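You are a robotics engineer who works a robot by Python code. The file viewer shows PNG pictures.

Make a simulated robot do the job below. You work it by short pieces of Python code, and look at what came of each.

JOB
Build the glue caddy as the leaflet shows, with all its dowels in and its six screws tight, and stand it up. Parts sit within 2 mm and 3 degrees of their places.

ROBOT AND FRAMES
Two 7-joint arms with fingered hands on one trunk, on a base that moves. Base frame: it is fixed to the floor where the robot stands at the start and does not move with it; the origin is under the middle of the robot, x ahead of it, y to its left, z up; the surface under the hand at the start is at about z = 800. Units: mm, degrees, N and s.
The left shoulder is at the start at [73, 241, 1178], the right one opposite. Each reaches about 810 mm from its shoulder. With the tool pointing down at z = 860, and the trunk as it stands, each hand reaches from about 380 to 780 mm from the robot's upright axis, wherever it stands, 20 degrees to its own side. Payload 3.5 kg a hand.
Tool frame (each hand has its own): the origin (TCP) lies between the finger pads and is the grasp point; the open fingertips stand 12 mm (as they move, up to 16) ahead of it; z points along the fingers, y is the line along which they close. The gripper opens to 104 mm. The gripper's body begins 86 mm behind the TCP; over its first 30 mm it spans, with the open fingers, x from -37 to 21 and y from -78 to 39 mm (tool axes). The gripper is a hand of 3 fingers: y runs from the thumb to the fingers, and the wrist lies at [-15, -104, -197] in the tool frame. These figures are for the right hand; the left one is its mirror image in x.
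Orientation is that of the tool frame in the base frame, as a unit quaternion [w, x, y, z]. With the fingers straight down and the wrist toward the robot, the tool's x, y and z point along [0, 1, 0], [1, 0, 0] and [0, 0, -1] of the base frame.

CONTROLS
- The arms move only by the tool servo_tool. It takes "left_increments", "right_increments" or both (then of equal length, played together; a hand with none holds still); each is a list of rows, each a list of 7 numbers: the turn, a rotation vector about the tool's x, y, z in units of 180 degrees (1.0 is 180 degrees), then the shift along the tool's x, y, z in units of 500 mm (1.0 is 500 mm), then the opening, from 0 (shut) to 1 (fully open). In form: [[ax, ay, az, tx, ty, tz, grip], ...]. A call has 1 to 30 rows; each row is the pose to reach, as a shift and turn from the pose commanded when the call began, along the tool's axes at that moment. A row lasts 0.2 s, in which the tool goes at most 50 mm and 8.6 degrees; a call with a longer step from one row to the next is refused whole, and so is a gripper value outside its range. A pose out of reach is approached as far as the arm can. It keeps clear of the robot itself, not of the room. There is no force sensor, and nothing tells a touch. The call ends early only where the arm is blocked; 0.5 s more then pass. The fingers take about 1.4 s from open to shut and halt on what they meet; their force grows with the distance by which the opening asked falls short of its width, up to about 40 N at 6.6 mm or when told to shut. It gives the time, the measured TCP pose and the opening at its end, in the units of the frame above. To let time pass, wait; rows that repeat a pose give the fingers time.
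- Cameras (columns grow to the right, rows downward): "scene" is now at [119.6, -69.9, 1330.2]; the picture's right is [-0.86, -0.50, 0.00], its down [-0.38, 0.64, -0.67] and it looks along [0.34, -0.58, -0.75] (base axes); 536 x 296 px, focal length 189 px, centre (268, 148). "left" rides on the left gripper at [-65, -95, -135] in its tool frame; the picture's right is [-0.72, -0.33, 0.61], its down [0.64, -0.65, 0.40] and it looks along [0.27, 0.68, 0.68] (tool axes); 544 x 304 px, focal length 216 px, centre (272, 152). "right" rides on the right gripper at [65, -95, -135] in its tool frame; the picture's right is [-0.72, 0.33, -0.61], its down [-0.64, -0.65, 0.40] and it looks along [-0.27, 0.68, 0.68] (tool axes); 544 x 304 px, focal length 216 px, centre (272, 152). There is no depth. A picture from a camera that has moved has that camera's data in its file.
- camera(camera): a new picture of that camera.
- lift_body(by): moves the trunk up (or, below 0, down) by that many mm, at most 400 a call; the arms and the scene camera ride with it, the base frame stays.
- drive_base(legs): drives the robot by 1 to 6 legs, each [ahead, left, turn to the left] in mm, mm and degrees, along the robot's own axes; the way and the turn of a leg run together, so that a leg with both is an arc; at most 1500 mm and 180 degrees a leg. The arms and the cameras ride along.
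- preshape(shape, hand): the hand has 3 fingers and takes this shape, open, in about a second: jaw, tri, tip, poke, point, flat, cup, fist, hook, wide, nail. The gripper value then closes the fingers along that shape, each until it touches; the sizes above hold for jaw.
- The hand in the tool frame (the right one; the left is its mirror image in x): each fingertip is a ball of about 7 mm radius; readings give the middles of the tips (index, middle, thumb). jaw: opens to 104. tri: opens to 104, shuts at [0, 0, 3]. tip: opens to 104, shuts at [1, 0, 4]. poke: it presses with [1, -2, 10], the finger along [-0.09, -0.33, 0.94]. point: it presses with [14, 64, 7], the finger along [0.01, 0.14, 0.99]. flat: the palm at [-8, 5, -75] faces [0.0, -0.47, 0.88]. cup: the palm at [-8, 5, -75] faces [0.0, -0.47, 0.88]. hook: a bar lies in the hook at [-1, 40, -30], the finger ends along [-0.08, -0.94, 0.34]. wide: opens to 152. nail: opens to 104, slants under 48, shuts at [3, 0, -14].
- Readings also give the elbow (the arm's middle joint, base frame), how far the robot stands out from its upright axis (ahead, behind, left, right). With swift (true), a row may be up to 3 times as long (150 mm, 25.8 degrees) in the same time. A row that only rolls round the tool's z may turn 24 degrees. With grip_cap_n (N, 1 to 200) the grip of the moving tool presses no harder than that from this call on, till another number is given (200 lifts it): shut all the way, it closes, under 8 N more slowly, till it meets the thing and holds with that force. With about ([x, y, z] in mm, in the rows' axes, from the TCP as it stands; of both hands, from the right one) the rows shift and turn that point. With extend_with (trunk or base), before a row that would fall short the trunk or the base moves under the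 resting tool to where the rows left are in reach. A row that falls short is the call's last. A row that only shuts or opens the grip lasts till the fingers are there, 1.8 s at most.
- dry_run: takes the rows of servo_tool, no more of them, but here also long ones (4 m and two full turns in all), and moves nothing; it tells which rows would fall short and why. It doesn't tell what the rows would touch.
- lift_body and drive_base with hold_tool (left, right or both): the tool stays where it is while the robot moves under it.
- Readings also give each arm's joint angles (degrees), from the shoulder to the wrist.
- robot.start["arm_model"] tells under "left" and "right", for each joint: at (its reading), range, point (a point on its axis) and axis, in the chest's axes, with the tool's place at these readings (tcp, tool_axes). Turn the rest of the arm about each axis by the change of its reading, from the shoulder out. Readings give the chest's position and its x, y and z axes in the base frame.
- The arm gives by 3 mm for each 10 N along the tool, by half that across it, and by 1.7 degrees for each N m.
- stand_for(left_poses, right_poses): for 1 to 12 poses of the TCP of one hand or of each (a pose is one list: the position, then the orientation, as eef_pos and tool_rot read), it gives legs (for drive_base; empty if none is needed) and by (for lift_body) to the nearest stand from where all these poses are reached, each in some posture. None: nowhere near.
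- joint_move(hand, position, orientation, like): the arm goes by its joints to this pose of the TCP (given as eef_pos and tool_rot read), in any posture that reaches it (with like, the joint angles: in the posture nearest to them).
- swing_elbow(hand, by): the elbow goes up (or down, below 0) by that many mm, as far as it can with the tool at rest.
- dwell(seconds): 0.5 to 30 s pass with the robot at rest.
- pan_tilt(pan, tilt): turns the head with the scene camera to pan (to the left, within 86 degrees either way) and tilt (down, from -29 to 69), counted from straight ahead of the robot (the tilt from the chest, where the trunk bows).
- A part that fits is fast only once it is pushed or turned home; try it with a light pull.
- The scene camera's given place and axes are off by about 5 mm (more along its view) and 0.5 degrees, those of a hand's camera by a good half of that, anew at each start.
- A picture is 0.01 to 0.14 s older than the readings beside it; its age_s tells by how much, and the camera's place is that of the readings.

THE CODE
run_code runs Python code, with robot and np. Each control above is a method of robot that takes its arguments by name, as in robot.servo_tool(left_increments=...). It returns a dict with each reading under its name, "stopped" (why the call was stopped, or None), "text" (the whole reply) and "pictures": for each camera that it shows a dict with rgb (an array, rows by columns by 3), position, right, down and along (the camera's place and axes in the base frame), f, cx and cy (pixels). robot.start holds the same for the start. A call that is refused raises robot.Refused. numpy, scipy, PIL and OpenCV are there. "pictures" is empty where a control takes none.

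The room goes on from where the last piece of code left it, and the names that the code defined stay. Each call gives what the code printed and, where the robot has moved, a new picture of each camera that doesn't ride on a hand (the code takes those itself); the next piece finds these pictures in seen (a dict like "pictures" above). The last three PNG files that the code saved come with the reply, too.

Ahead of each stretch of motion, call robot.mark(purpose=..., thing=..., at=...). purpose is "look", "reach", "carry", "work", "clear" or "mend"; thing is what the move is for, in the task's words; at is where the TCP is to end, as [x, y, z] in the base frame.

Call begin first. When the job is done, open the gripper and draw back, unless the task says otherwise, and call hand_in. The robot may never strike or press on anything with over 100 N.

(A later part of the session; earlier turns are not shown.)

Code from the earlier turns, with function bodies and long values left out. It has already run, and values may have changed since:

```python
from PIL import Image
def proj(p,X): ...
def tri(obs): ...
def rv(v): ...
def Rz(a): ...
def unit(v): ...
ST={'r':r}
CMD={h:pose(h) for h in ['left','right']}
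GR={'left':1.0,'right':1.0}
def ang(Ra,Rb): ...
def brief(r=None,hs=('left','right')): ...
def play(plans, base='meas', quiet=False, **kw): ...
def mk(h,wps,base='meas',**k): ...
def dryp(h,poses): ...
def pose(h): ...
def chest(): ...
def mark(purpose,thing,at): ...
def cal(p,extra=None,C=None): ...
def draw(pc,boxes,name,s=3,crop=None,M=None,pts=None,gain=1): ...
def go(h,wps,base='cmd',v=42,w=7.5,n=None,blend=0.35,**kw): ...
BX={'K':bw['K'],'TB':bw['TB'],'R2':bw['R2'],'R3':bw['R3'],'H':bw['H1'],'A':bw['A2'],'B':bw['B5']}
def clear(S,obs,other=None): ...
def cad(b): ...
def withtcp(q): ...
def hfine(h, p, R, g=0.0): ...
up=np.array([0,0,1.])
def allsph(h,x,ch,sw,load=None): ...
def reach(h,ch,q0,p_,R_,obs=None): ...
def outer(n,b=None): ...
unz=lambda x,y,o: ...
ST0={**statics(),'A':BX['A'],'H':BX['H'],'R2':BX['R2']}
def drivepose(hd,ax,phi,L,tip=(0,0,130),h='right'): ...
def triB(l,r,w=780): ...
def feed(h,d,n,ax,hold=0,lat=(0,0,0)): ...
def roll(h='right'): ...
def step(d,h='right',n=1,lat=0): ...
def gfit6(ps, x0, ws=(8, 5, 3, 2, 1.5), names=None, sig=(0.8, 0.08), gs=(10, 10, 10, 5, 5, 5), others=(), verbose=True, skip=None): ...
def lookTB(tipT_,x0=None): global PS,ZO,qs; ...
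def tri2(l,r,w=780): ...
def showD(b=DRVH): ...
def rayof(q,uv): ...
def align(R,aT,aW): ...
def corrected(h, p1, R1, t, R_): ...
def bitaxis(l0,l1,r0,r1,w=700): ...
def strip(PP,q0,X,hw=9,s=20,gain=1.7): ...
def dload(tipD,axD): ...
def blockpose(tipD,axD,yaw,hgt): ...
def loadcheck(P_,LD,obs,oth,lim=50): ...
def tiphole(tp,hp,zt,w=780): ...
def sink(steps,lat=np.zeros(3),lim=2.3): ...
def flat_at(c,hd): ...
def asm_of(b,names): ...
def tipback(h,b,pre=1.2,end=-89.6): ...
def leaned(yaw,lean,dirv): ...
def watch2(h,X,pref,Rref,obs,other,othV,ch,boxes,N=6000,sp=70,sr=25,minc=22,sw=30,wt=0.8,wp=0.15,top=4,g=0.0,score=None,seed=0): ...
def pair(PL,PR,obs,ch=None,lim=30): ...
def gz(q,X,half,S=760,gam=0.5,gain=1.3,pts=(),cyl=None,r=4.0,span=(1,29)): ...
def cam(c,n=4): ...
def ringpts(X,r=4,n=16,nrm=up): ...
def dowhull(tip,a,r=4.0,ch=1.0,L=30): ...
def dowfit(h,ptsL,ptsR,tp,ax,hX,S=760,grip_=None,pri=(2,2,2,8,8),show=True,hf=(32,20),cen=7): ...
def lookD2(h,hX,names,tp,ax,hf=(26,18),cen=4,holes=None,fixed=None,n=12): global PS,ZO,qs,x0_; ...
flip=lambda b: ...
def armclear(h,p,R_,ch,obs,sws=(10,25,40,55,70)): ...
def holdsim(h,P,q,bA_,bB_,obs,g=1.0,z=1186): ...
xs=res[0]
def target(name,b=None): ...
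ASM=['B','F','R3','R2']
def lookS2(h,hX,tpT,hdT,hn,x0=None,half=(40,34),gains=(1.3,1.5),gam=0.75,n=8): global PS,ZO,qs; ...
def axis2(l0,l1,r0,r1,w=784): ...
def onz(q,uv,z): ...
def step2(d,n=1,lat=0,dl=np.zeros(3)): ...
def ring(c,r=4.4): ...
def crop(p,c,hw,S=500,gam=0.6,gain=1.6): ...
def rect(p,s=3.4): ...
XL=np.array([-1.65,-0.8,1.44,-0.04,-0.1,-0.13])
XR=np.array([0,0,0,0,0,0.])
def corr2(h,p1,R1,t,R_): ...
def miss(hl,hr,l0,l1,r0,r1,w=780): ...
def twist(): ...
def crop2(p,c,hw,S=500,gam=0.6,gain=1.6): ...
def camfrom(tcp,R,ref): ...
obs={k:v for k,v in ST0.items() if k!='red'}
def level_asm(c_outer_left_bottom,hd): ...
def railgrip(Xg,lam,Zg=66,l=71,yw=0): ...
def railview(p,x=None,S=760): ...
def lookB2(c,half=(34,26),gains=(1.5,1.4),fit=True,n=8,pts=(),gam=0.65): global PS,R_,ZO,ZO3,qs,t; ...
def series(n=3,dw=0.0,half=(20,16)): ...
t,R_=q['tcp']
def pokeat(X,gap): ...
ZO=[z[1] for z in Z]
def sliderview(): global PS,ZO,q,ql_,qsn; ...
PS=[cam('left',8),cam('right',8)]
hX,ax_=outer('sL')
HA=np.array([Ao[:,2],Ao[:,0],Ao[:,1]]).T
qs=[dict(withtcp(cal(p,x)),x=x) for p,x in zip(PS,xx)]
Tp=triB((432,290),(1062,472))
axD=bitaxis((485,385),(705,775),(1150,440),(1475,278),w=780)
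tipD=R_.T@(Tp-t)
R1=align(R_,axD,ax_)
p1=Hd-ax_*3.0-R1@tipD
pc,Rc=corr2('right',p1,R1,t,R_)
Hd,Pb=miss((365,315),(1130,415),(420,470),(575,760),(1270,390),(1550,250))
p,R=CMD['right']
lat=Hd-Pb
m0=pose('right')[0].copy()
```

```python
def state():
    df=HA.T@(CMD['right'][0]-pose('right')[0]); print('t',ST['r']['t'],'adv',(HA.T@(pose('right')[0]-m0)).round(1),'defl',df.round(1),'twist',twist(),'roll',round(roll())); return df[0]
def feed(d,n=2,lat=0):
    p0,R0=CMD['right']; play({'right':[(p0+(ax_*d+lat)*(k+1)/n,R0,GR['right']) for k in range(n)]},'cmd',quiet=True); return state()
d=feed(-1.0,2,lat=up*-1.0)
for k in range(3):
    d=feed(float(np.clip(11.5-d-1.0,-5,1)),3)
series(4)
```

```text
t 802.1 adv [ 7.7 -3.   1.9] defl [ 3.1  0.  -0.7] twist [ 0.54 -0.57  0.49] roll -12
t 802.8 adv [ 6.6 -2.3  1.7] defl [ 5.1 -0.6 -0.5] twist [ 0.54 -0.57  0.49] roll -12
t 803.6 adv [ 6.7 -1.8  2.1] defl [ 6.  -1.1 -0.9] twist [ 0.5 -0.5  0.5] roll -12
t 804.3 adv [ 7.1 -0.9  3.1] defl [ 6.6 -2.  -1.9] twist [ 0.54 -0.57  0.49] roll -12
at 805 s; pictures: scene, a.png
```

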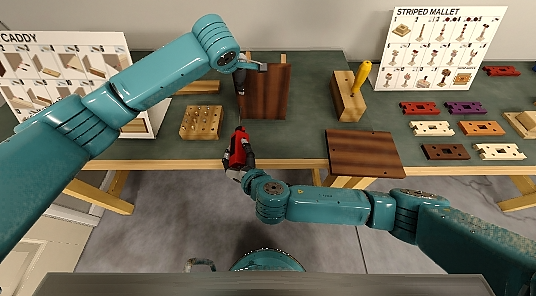

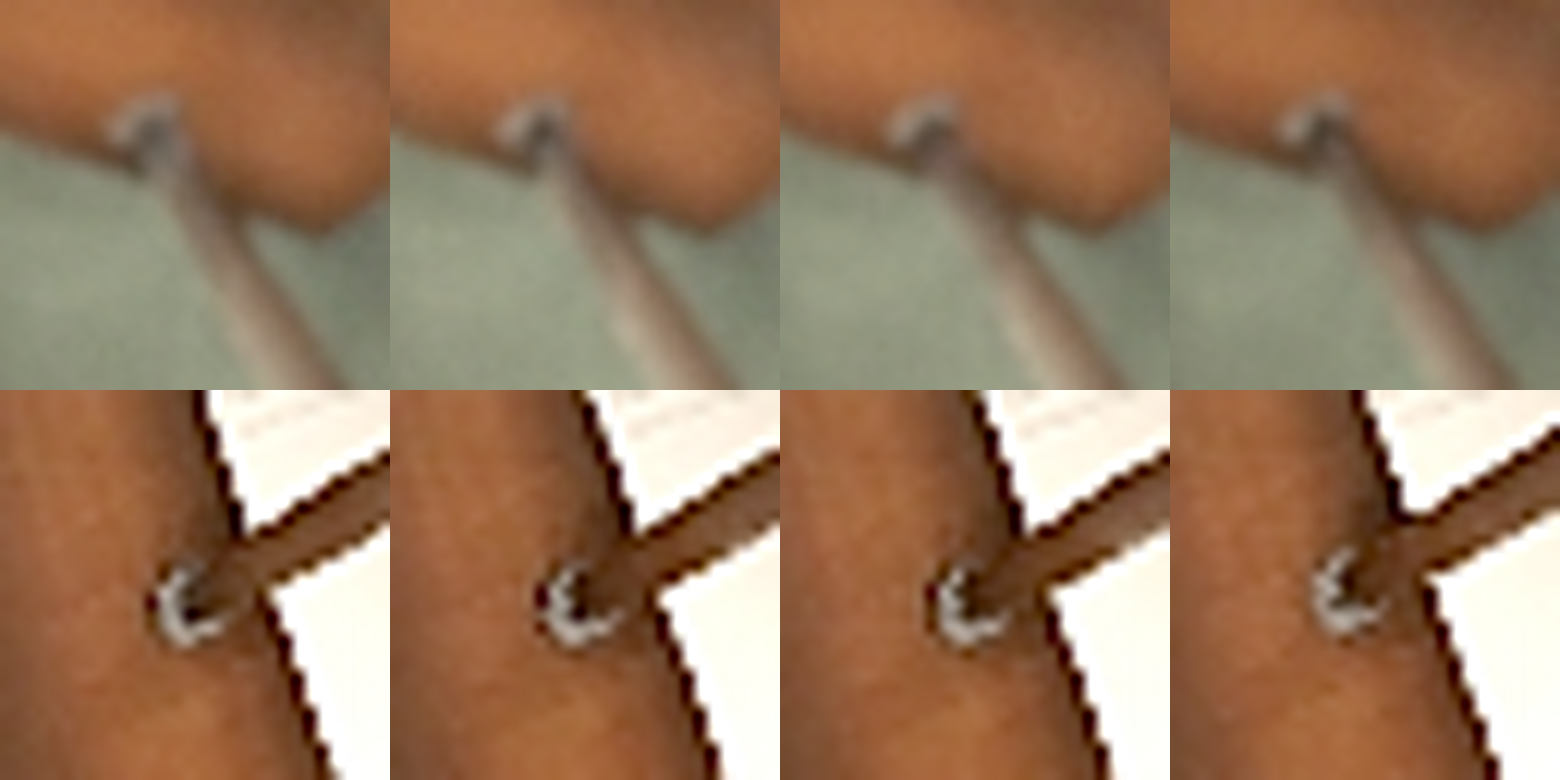

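```python
FR=[]
for k in range(8): FR.append(cam('right',1))
FL=[cam('left',1) for k in range(4)]
q=cal(FR[0],qs[1]['x']); c1=proj(q,hX).astype(int)
c0=proj(cal(FL[0],qs[0]['x']),hX).astype(int)
rows=[np.hstack([crop(p,c1,8,S=390,gain=1.7) for p in FR[i:i+4]]) for i in (0,4)]+[np.hstack([crop(p,c0+[1,3],12,S=390,gain=1.7) for p in FL])]
Image.fromarray(np.vstack(rows)).save('a.png')
```

```text
at 808 s; pictures: a.png
```

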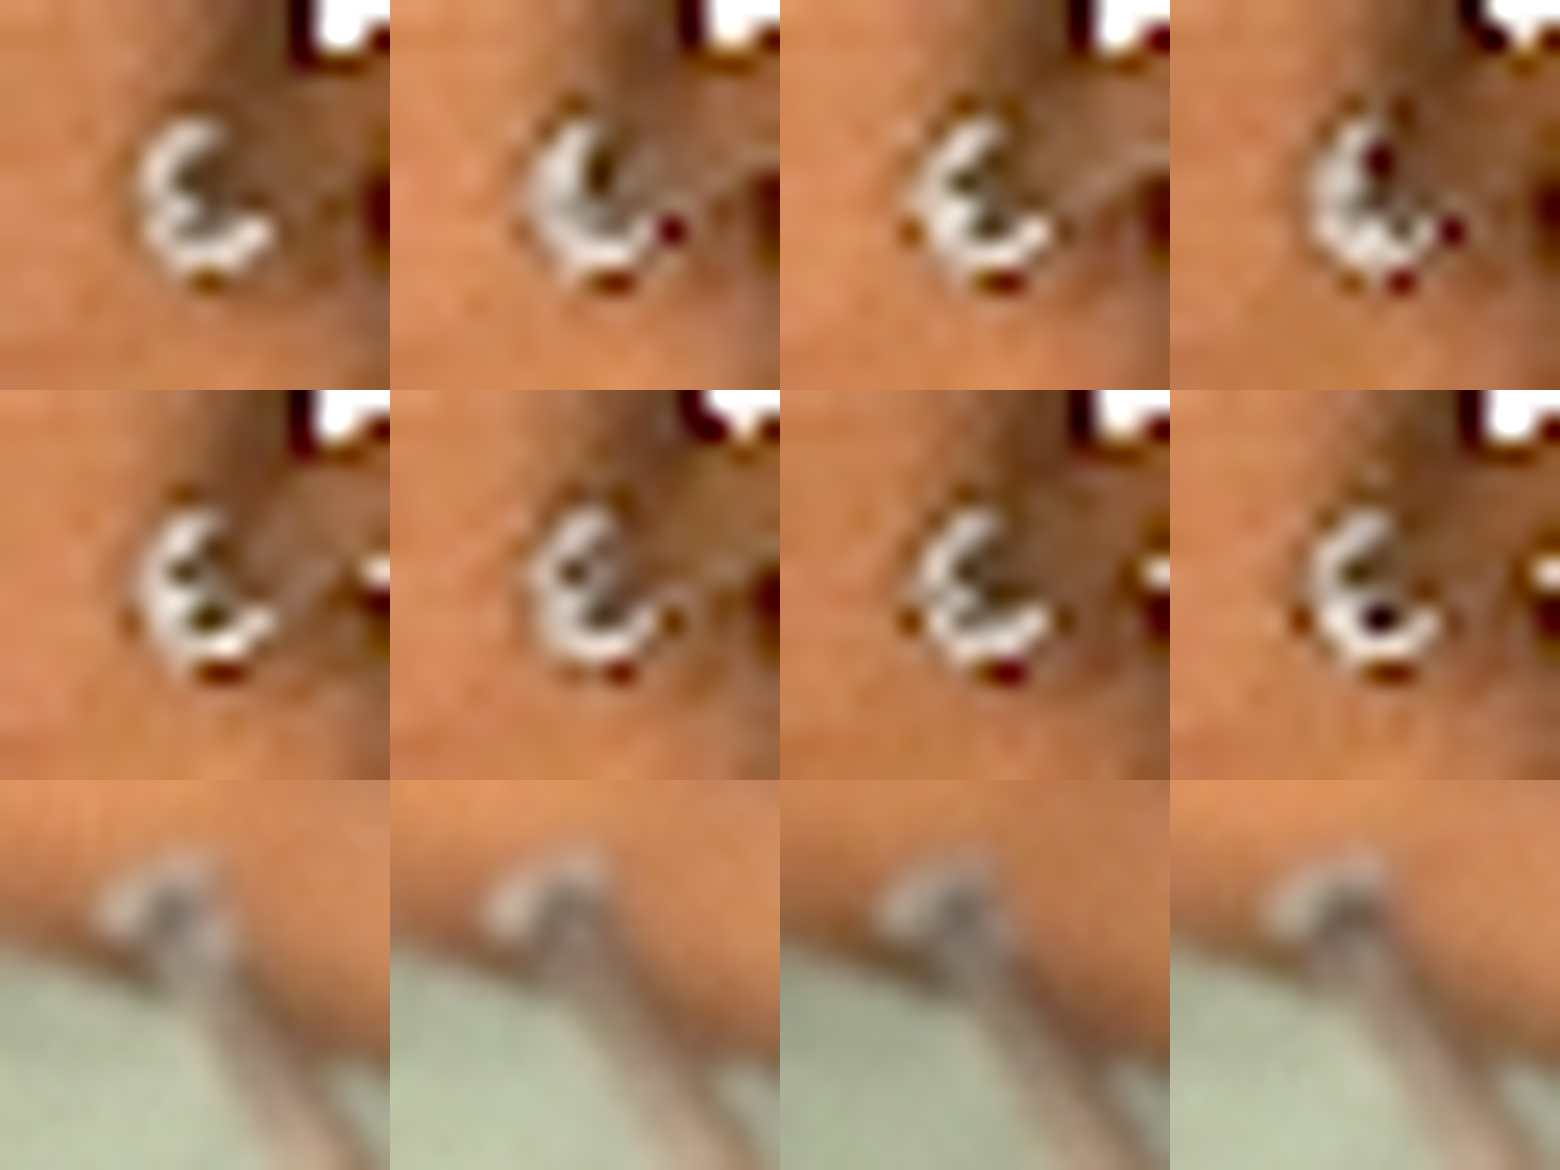

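```python
p,R=CMD['right']; mark('mend','screwdriver',p-ax_*34)
play({'right':[(p-ax_*16+HA@[0,1.5,1],R,0.0),(p-ax_*34+HA@[0,1.5,1],R,0.0)]},'cmd'); print(ST['r']['right_fingertips'],roll())
lookB2(hX-ax_*30,half=(44,28),fit=True)
q=qs[1]; qsn=cal(cam('scene',6),xs); c=t+R_@(tipD-axD*100)
Z=[gz(q,c,60,S=780,gam=0.55,gain=1.5,pts=[c]),gz(qsn,c,18,S=780,gam=0.7,gain=1.3,pts=[c])]; ZS=[z[1] for z in Z]
Image.fromarray(np.hstack([z[0] for z in Z])).save('b.png')
```

```text
right p [ 377.35 -303.29  847.8 ] z [ 0.99  0.08 -0.05] y [-0.1   0.79 -0.61] open 27.7 cmd-meas [-1.6  -1.56  0.87] 0.36 q [40.3, 14.7, -87.8, 110.1, -25.7, -61.1, -51.8]
t 808.8 stopped None
[[7.5, 22.0, 4.5], [-10.6, 26.4, 4.9], [-10.5, -23.8, 0.7]] -10.683275555043473
left [-0.09  0.01  0.1  -0.11  0.43 -0.12] [(32, 0.35), 0, 0]
right [-0.02  0.01 -0.01 -0.05  0.05  0.13] [(25, 0.09), 0, 0]
no slip tip-hole [-19.1  -1.    0.8] roll -11
at 809 s; pictures: scene, a.png, b.png
```

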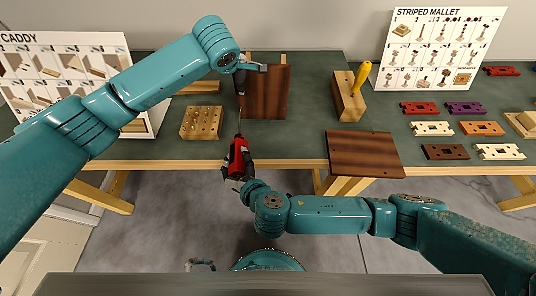

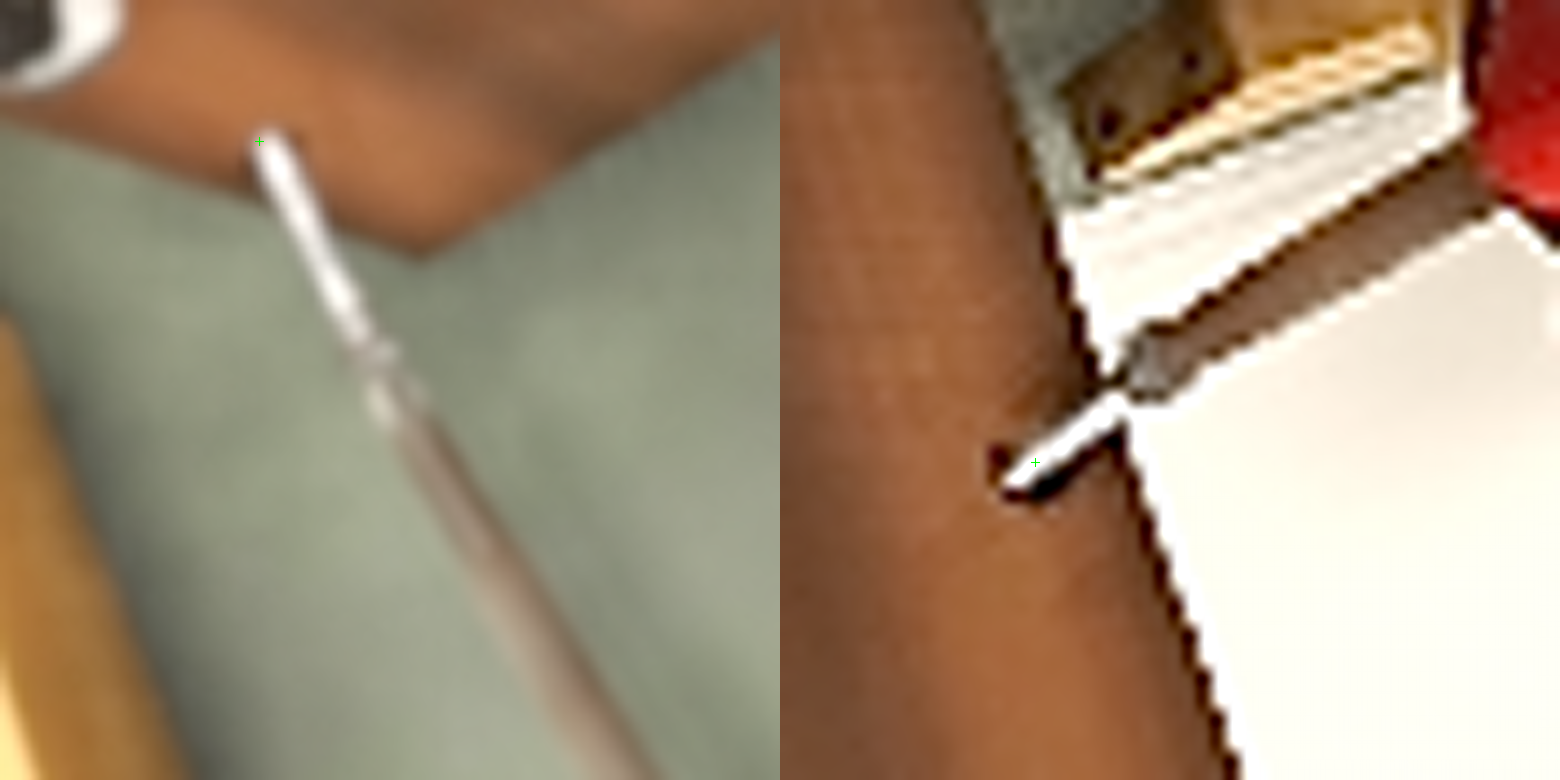

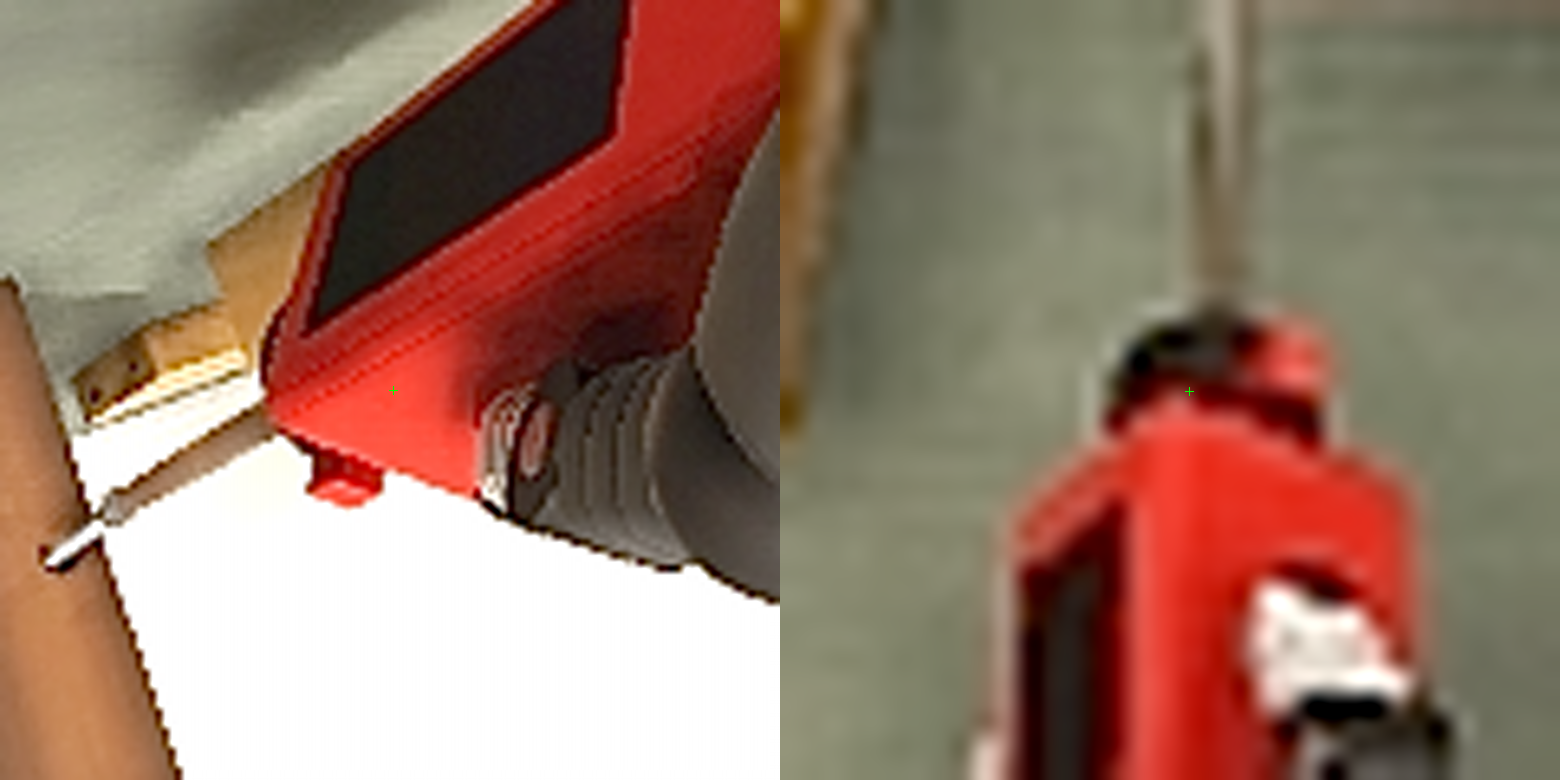

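```python
Hd=triB((372,358),(1148,365)); Ho=triB((262,135),(1020,478))
axD=bitaxis((415,430),(622,772),(1215,335),(1485,180),w=780); tipD=R_.T@(Hd-t)+axD*2; print(tipD,'screw dir',(HA.T@unit(Ho-Hd)).round(3))
RE,e=tri([(qs[1],*unz(347,488,ZS[0])),(qsn,*unz(1293-780,355,ZS[1]))]); c=t+R_@(tipD-axD*100); print(RE,c,RE-c,e)
sT=R_.T@(RE-c); print('slider red end, tool',sT.round(1),'along',(sT@axD).round(1))
sT=unit(sT-axD*(sT@axD)); print(sT)
```

```text
rel hole [-25.01   1.    -3.08] tool [ -7.8 -11.7 144.9] [array([ 0.2, -0.3]), array([ 0.3, -0.1])]
rel hole [ 0.13 -1.28  0.81] tool [ -9.3 -18.5 169.5] [array([ 0.2, -0.3]), array([ 0.3, -0.1])]
tool [-0.04 -0.06  1.  ] hole [1.   0.06 0.01]
[ -7.89 -11.86 146.92] screw dir [ 0.98 -0.09  0.15]
[ 429.41 -310.77  868.39] [ 427.2  -300.49  853.48] [  2.21 -10.28  14.91] [array([-0.6,  0.5]), array([-0.2,  0.1])]
slider red end, tool [ -5.5 -17.4   0.6] along 1.9
[-0.3  -0.95 -0.07]
at 809 s; pictures: none, as the robot has not moved
```

```python
def frame(a,b):
    a=unit(a); b=unit(b-a*(a@b)); return np.array([a,b,np.cross(a,b)]).T
def edgepose(v,zax,yaw=0,pit=3,rl=0):
    aw=Rz(yaw)@np.array([np.cos(np.radians(pit)),0,-np.sin(np.radians(pit))]); R1=rv(aw*rl)@frame(aw,up)@frame(axD,sT).T
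    return np.array([378,v,zax])-R1@(tipD-axD*98),R1
print(ST0['table'])
qr=np.array(ST['r']['right_joint angles']); chs=chest()
for v,yaw,rl in [(-330,0,0),(-400,0,0),(-440,0,0),(-400,15,0),(-400,15,12),(-330,15,12)]:
    p1,R1=edgepose(v,819,yaw,3,rl); S=hfine('right',p1,R1,0.3)
    print(v,yaw,rl,p1.round(0),{k:round(x) for k,x in clear(S,obs).items() if x<60},round(allsph('right',(p1,R1,0.3),chs,30,None)[1]),round(ang(R1,CMD['right'][1]))); reach('right',chs,qr,p1,R1,obs)
    P=mk('right',[(CMD['right'][0]-ax_*30,CMD['right'][1],0.0),(p1+up*20,R1,0.0),(p1,R1,0.0)],'cmd'); dryp('right',P)
```

```text
(array([673., -60., 785.]), array([[1., 0., 0.],
       [0., 1., 0.],
       [0., 0., 1.]]), (602, 1372, 30.4))
-330 0 0 [ 328. -331.  818.] {'table': 35} 388 35
  q [ 41.   5. -95. 108. -16. -94. -74.] jm 21 err 0.0 elbow [ 183. -621.  927.] {}
right hand would fall short: row 3, 4, 5, 6, 7 (row 3: the arm would meet the robot's body; short by 9.0 mm and 8.0 degrees; the last pose is in reach with the trunk moved by 50.0 mm; with extend_with the robot looks for a place from which the rows are in reach)
right fingertips at the last pose, as now bent (base frame): [[183.0, -430.0, 796.0], [191.0, -415.0, 797.0], [188.0, -429.0, 846.0]]
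-400 0 0 [ 328. -401.  818.] {'table': 35} 341 35
  q [ 41.  18. -95. 120. -17. -93. -74.] jm 22 err 0.0 elbow [ 180. -692.  935.] {}
right hand would fall short: row 3, 4, 5, 6, 7 (row 3: the arm would meet the robot's body; short by 23.0 mm and 8.0 degrees; the last pose is in reach with the trunk moved by 50.0 mm; with extend_with the robot looks for a place from which the rows are in reach)
right fingertips at the last pose, as now bent (base frame): [[158.0, -496.0, 796.0], [165.0, -480.0, 797.0], [162.0, -494.0, 846.0]]
-440 0 0 [ 328. -441.  818.] {'table': 35} 318 35
  q [ 41.  26. -96. 125. -17. -90. -73.] jm 19 err 0.0 elbow [ 174. -733.  946.] {}
right hand would fall short: row 3, 4, 5, 6, 7 (row 3: the arm would meet the robot's body; short by 30.0 mm and 7.0 degrees; the last pose is in reach with the trunk moved by 50.0 mm; with extend_with the robot looks for a place from which the rows are in reach)
right fingertips at the last pose, as now bent (base frame): [[143.0, -533.0, 796.0], [151.0, -517.0, 797.0], [147.0, -531.0, 847.0]]
-400 15 0 [ 330. -414.  818.] {'table': 33} 313 37
  q [  48.   30. -101.  127.  -13.  -78.  -78.] jm 17 err 0.0 elbow [ 194. -751.  969.] {}
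every row is in reach
right fingertips at the last pose, as now bent (base frame): [[155.0, -508.0, 796.0], [158.0, -491.0, 797.0], [159.0, -505.0, 847.0]]
-400 15 12 [ 330. -413.  818.] {'table': 35} 310 26
  q [ 46.  35. -99. 127. -15. -66. -70.] jm 17 err 0.0 elbow [ 181. -775.  974.] {}
every row is in reach
right fingertips at the last pose, as now bent (base frame): [[156.0, -503.0, 797.0], [159.0, -486.0, 801.0], [158.0, -510.0, 846.0]]
-330 15 12 [ 330. -343.  818.] {'table': 35} 345 26
  q [ 46.  21. -98. 119. -13. -71. -71.] jm 25 err 0.0 elbow [ 197. -705.  950.] {}
every row is in reach
right fingertips at the last pose, as now bent (base frame): [[181.0, -437.0, 796.0], [185.0, -421.0, 801.0], [184.0, -445.0, 846.0]]
at 809 s; pictures: scene
```

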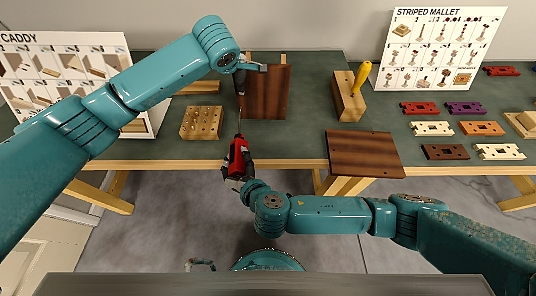

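```python
p,R=CMD['right']; play({'right':[(p-ax_*3+HA@[0,-0.5,2],R,0.0),(p-ax_*8+HA@[0,-1,3.2],R,0.0)]},'cmd',quiet=True)
lookB2(hX-ax_*30,half=(44,28),fit=False)
```

```text
no slip tip-hole [-32.8  -0.3  -0.9] roll -11
at 810 s; pictures: scene, a.png
```

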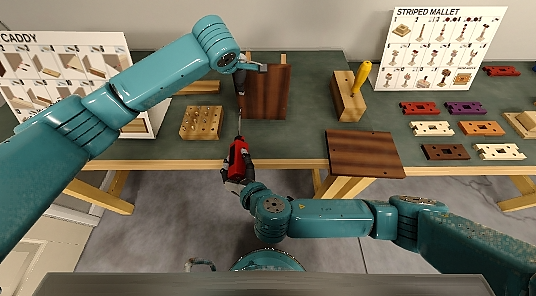

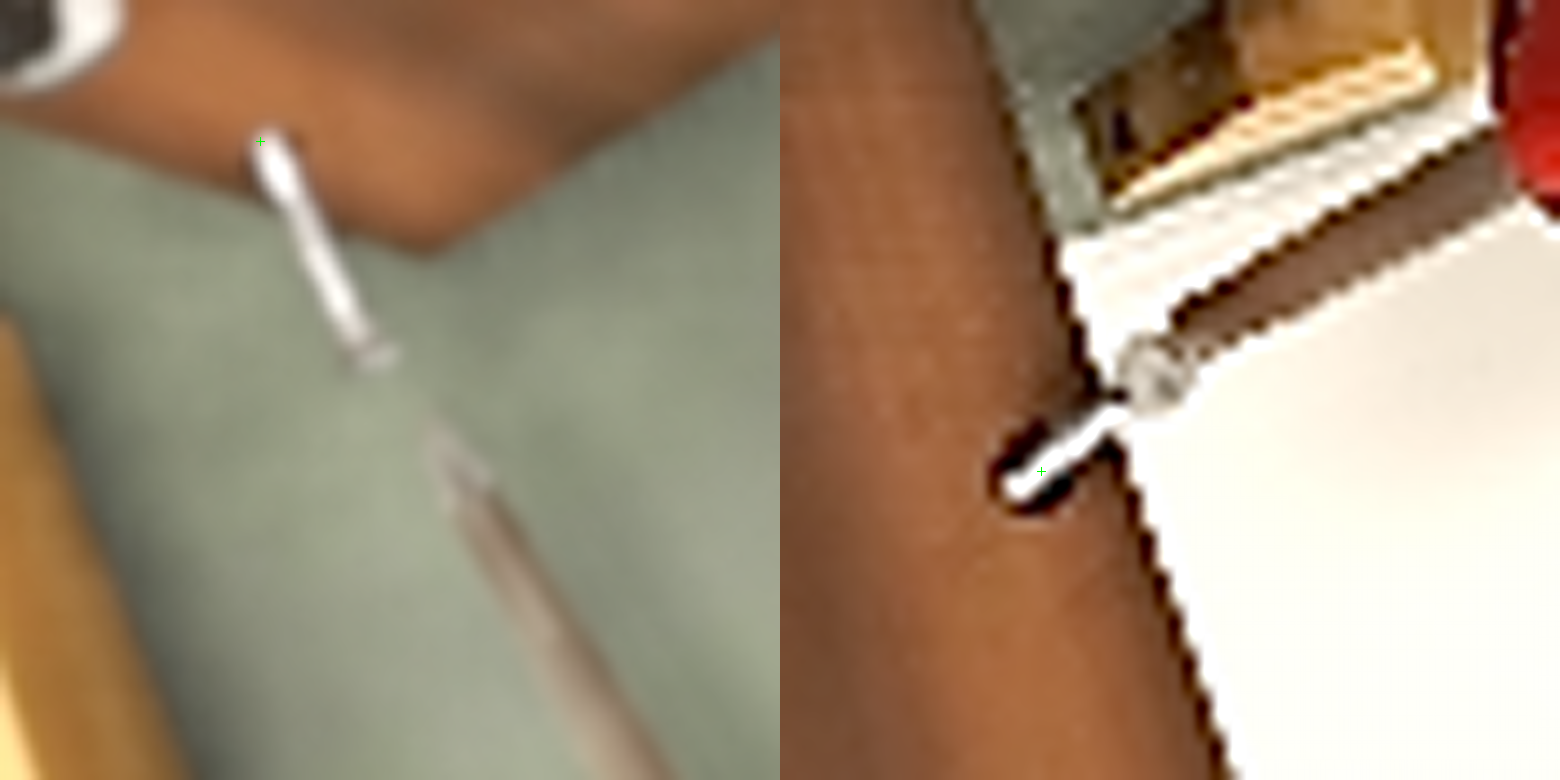

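```python
p1,R1=edgepose(-335,836,17,3,6); off=CMD['right'][0]-t; print(off,p1)
p,R=CMD['right']
P=mk('right',[(p-ax_*22+up*2,R,0.0),(p1+off,R1,0.0)],'cmd',n=6); dryp('right',P+[(p1+off-up*20,R1,0.0)])
LD=dload(tipD,axD); loadcheck(P,LD,obs,np.array([[*(hX-ax_*25),4]]))
print([round(clear(hfine('right',x[0],x[1],0.3),{'t':ST0['table']})['t']) for x in P])
```

```text
[-2.19 -1.84 -0.08] [ 330.75 -350.36  835.13]
every row is in reach
right fingertips at the last pose, as now bent (base frame): [[177.0, -446.0, 793.0], [180.0, -429.0, 796.0], [180.0, -449.0, 843.0]]
load {'table': (20, 5), 'B': (49, 0), 'other': (23, 0)}
[33, 33, 33, 34, 36, 37]
at 810 s; pictures: scene
```

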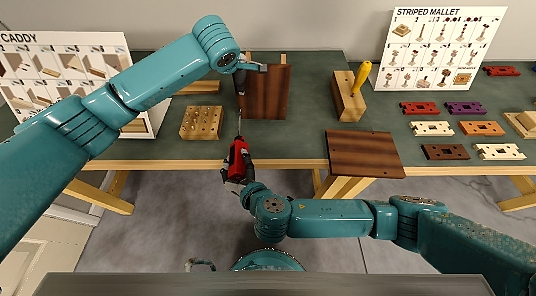

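```python
mark('mend','screwdriver direction slider',p1-up*16)
play({'right':P},'cmd')
def edgeview():
    global q,qsn,ZS,PS
    PS=[cam('right',4),cam('scene',6)]; q=withtcp(cal(PS[0])); qsn=cal(PS[1],xs); t,R_=q['tcp']; c=t+R_@(tipD-axD*98); print('slider root',c.round(1),roll())
    E=[np.array([372,c[1]+k,800.2]) for k in (-20,0,20)]
    Z=[gz(q,c,70,S=780,gam=0.55,gain=1.4,pts=[c]+E),gz(qsn,c,20,S=780,gam=0.7,gain=1.3,pts=[c]+E)]; ZS=[z[1] for z in Z]
    Image.fromarray(np.hstack([z[0] for z in Z])).save('a.png')
edgeview()
```

```text
right p [ 328.97 -352.23  834.1 ] z [ 0.95  0.28 -0.12] y [-0.22  0.35 -0.91] open 27.5 cmd-meas [-0.41  0.04  0.95] 0.25 q [47.9, 21.4, -97.0, 123.2, -9.4, -76.3, -78.0]
t 811.5 stopped None
slider root [ 377.9 -335.1  835.7] -11.997584065558605
at 811 s; pictures: scene, a.png
```

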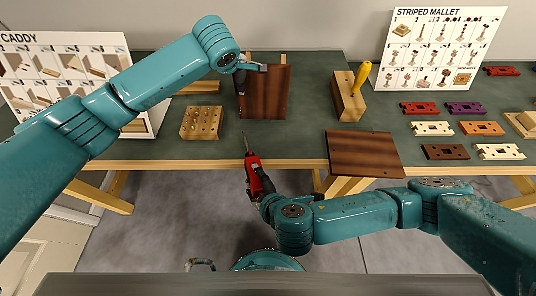

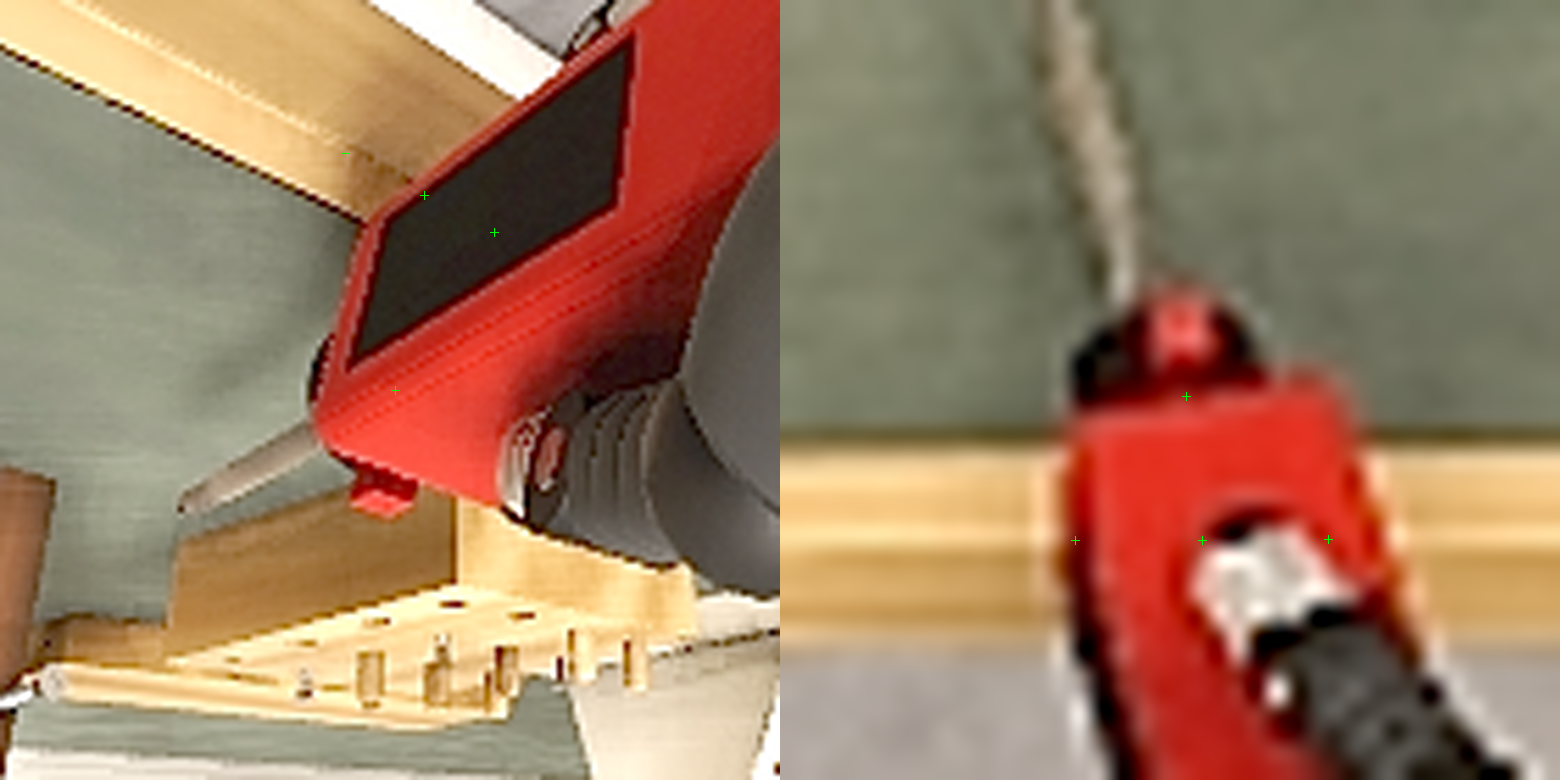

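```python
p,R=CMD['right']; mark('work','screwdriver direction slider',p-up*18)
play({'right':[(p+[2,0,-5],R,0.0),(p+[2,0,-10],R,0.0),(p+[2,0,-14.5],R,0.0),(p+[2,0,-18],R,0.0)]},'cmd'); print(twist())
edgeview()
```

```text
right p [ 329.99 -350.75  819.3 ] z [ 0.95  0.28 -0.12] y [-0.21  0.35 -0.91] open 26.0 cmd-meas [ 0.56 -1.45 -2.25] 0.5 q [46.6, 21.3, -97.9, 120.1, -11.9, -73.7, -76.9]
t 812.8 stopped None
[ 0.48 -0.14  0.07]
slider root [ 379.8 -334.5  821.6] -15.92846008866749
at 813 s; pictures: scene, a.png
```

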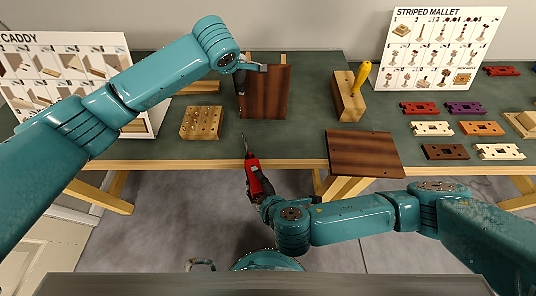

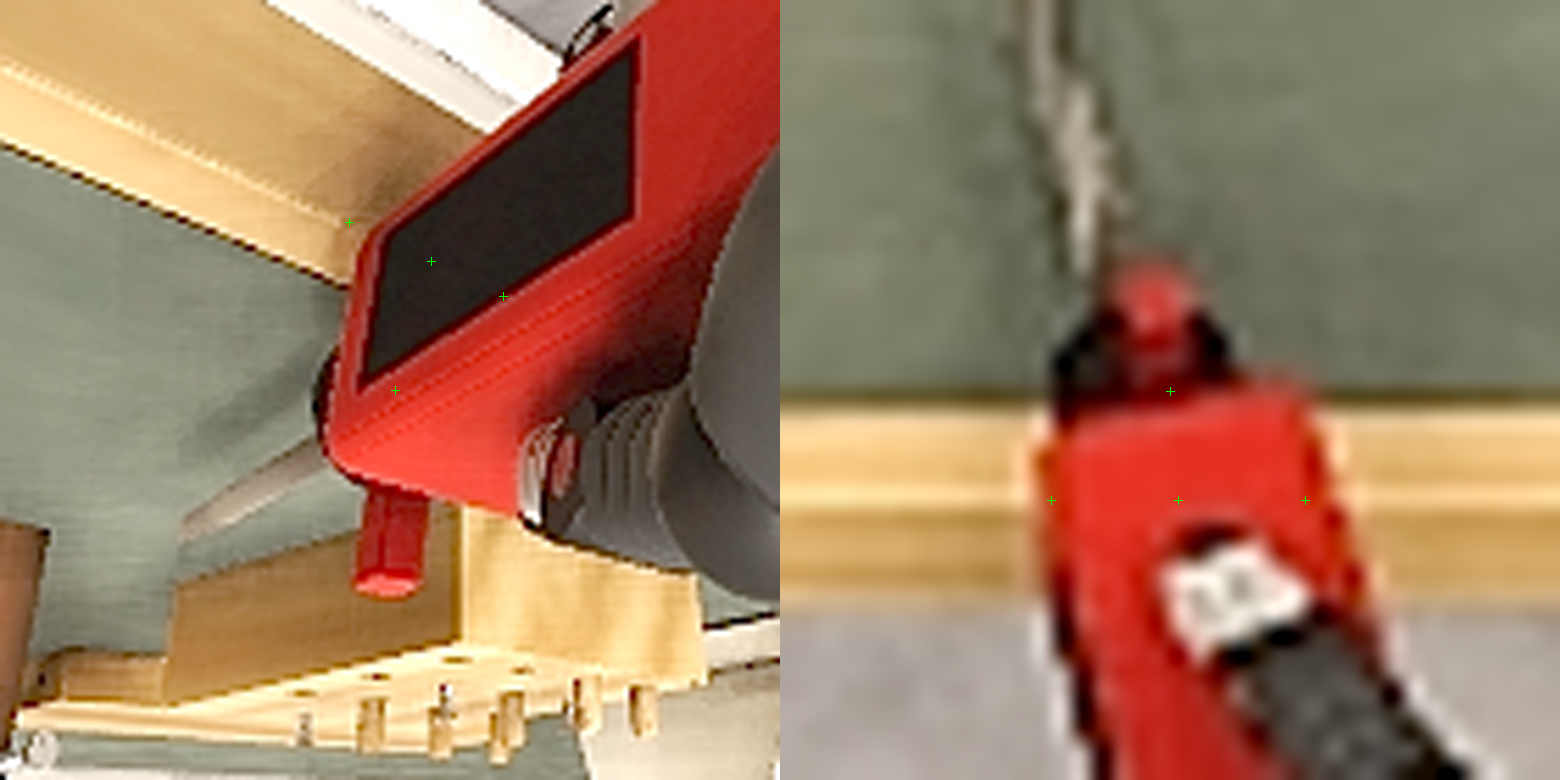

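```python
_,R38=drivepose(hX,ax_,38,0); R1=align(R38,axD,ax_); tgt=hX+HA@np.array([-25-14,1,-3]); p1=tgt-R1@tipD+off
p,R=CMD['right']; mark('carry','screwdriver',p1)
P=mk('right',[(p+up*24,R,0.0),(p1-ax_*14,R1,0.0),(p1,R1,0.0)],'cmd',n=7); dryp('right',P)
play({'right':P},'cmd')
lookB2(hX-ax_*38,half=(48,30),fit=True)
```

```text
every row is in reach
right fingertips at the last pose, as now bent (base frame): [[236.0, -398.0, 831.0], [242.0, -385.0, 840.0], [227.0, -419.0, 876.0]]
right p [ 363.25 -294.03  850.4 ] z [ 1.    0.02 -0.06] y [-0.06  0.79 -0.61] open 26.3 cmd-meas [-1.96 -0.99  0.8 ] 0.19 q [37.9, 10.4, -87.9, 109.6, -27.6, -67.6, -52.2]
t 814.6 stopped None
left [-0.13 -0.44 -0.41 -0.06  0.31 -0.02] [(33, 0.37), 0, 0]
right [-0.26 -0.36 -1.63 -0.08 -0.07  0.17] [(35, 0.12), 0, 0]
no slip tip-hole [-40.6   0.   -2. ] roll -12
at 815 s; pictures: scene, a.png
```

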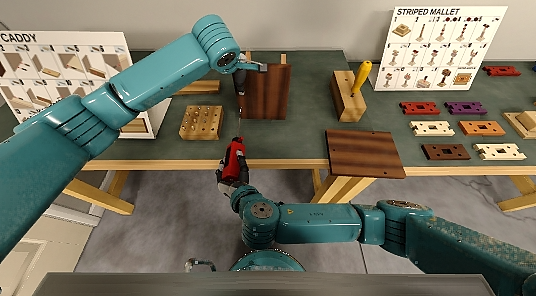

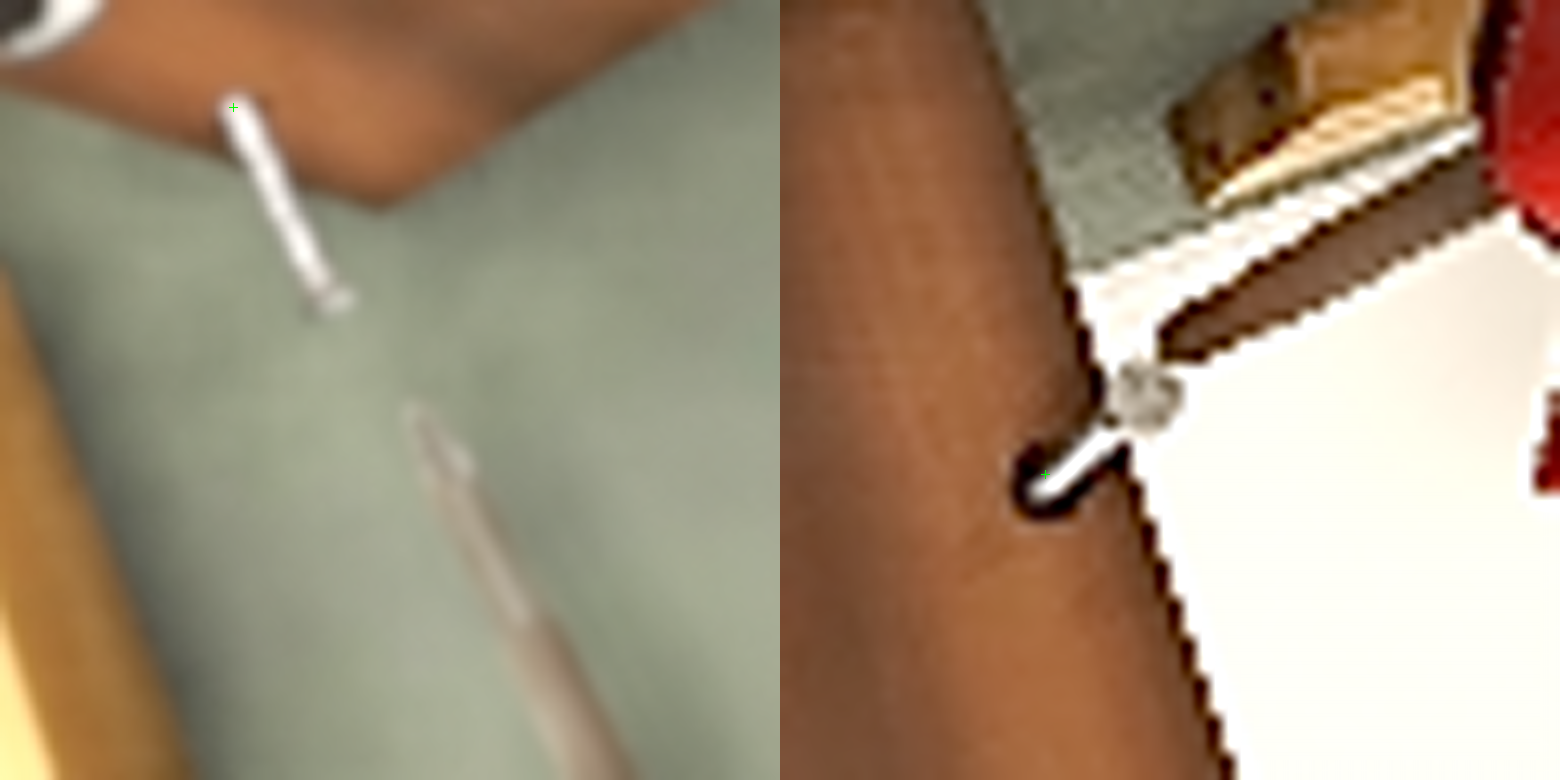

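```python
oldZ=ZO
xx=gfit6(PS,[XL,XR],ws=(6,4,3,2,1.5),gs=(10,10,0.3,0.1,1,5)); FX={k:BX[k] for k in ASM}; FXB={'B':BX['B']}
hX,ax_=outer('sL'); Oo,Ao=cad(BX['B']); HA=np.array([Ao[:,2],Ao[:,0],Ao[:,1]]).T; print(hX,ax_,[x.round(2) for x in xx])
qs=[dict(withtcp(cal(p,x)),x=x) for p,x in zip(PS,xx)]; t,R_=qs[1]['tcp']
Hd=triB((336,302),(1145,397)); Tp=triB((410,400),(1160,350)); Ho=triB((232,100),(1048,485))
axD=bitaxis((452,485),(600,775),(1230,318),(1485,185),w=780); tipD=R_.T@(Tp-t); print(tipD)
Image.fromarray(np.vstack([draw(q,FX,None,2,gain=1.3) for q in qs])).save('b.png'); brief(ST['r'],('left',))
```

```text
assembly moved [-1.32  2.24  0.34 -0.03 -1.27 -1.39]
[ 551.49 -293.71  858.26] [ 1.   -0.03  0.02] [array([-1.73, -1.02,  1.26, -0.04, -0.09, -0.14]), array([-0.14, -0.58,  0.22,  0.03, -0.  ,  0.01])]
rel hole [-23.49   1.31  -2.46] tool [ -9.7 -11.2 164.8] [array([-0.6,  0.7]), array([-0.7,  0.2])]
rel hole [-35.5   -0.72  -5.06] tool [ -6. -10. 153.] [array([-0.3,  0.4]), array([-0.4,  0.1])]
rel hole [2.33 0.33 0.16] tool [-12.3 -16.1 190.2] [array([-0.4,  0.4]), array([-0.5,  0.1])]
tool [-0.01 -0.06  1.  ] hole [ 1.    0.01 -0.05]
[ -5.96 -10.03 153.  ]
left p [ 559.78 -307.96  928.  ] z [ 0.01 -0.01 -1.  ] y [ 1.   -0.01  0.01] open 9.7 cmd-meas [ -4.2    1.13 -18.56] 0.88 q [72.8, 19.5, -64.6, 87.6, 32.8, -83.2, 57.2]
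t 814.6 stopped None
at 815 s; pictures: b.png
```

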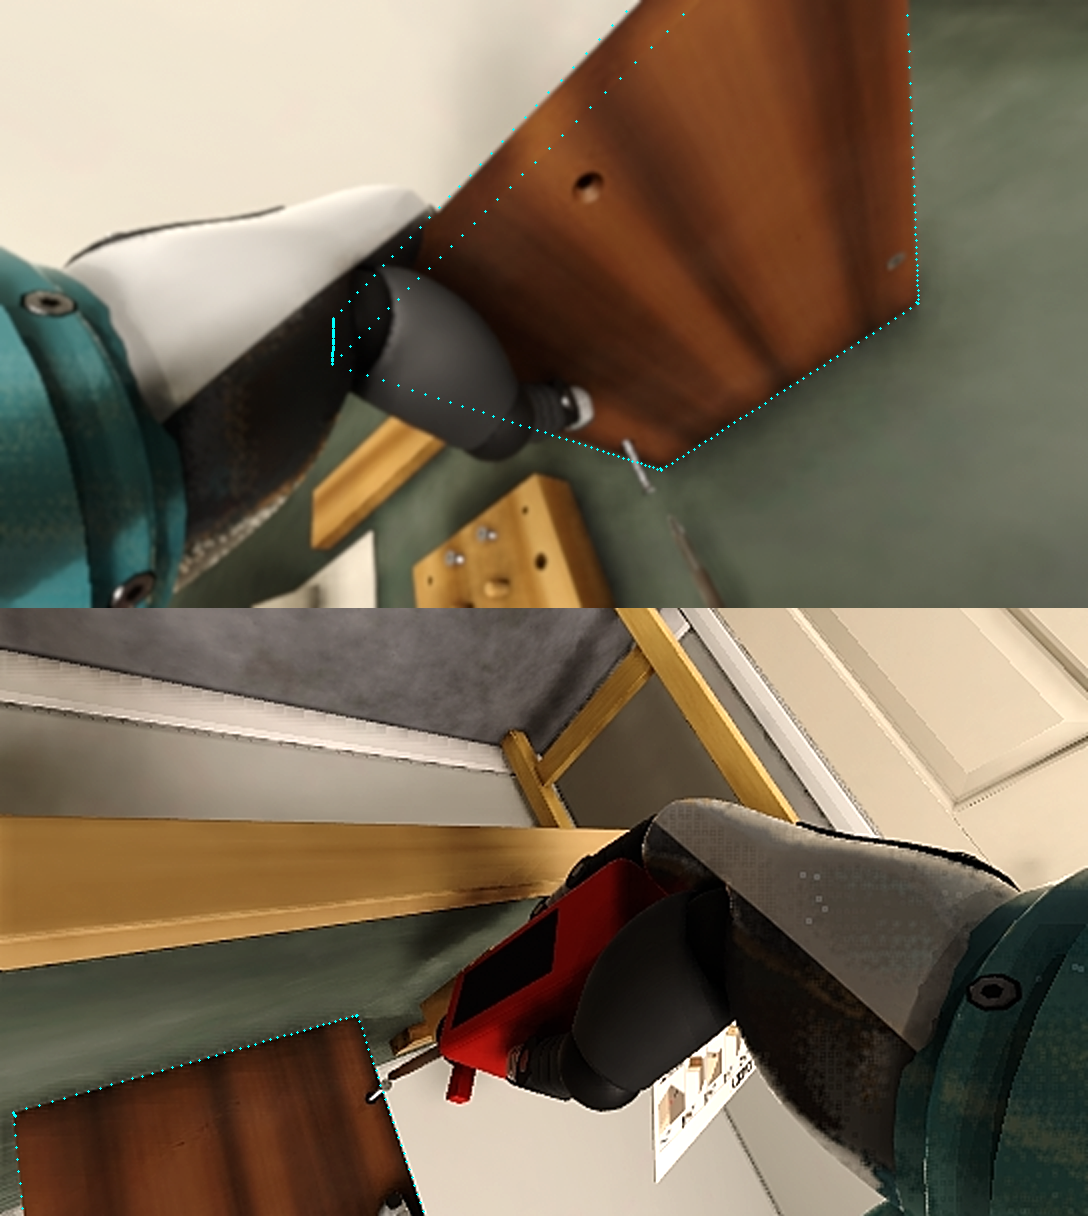

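```python
R1=align(R_,axD,ax_); p1=Hd-ax_*2.5-R1@tipD
pc,Rc=corr2('right',p1,R1,t,R_); print(pc-CMD['right'][0],ang(Rc,CMD['right'][1]),pc)
print({k:round(v) for k,v in clear(hfine('right',pc+ax_*28+up*2,Rc,0.35),{'table':ST0['table']}).items()})
mark('work','screw',pc+ax_*28)
go('right',[(pc,Rc,0.0)],n=3)
lookB2(hX-ax_*20,half=(26,18),fit=False)
```

```text
[ 9.72  3.74 -4.3 ] 2.7651082786480123 [ 371.01 -291.27  846.9 ]
{'table': 10}
right p [ 372.45 -290.38  845.9 ] z [ 1.    0.01 -0.02] y [-0.02  0.79 -0.62] open 26.3 cmd-meas [-1.44 -0.89  1.  ] 0.33 q [37.7, 9.4, -88.2, 105.9, -31.1, -65.6, -50.5]
t 815.5 stopped None
no slip tip-hole [-26.    0.8  -3.9] roll -12
at 816 s; pictures: scene, a.png
```

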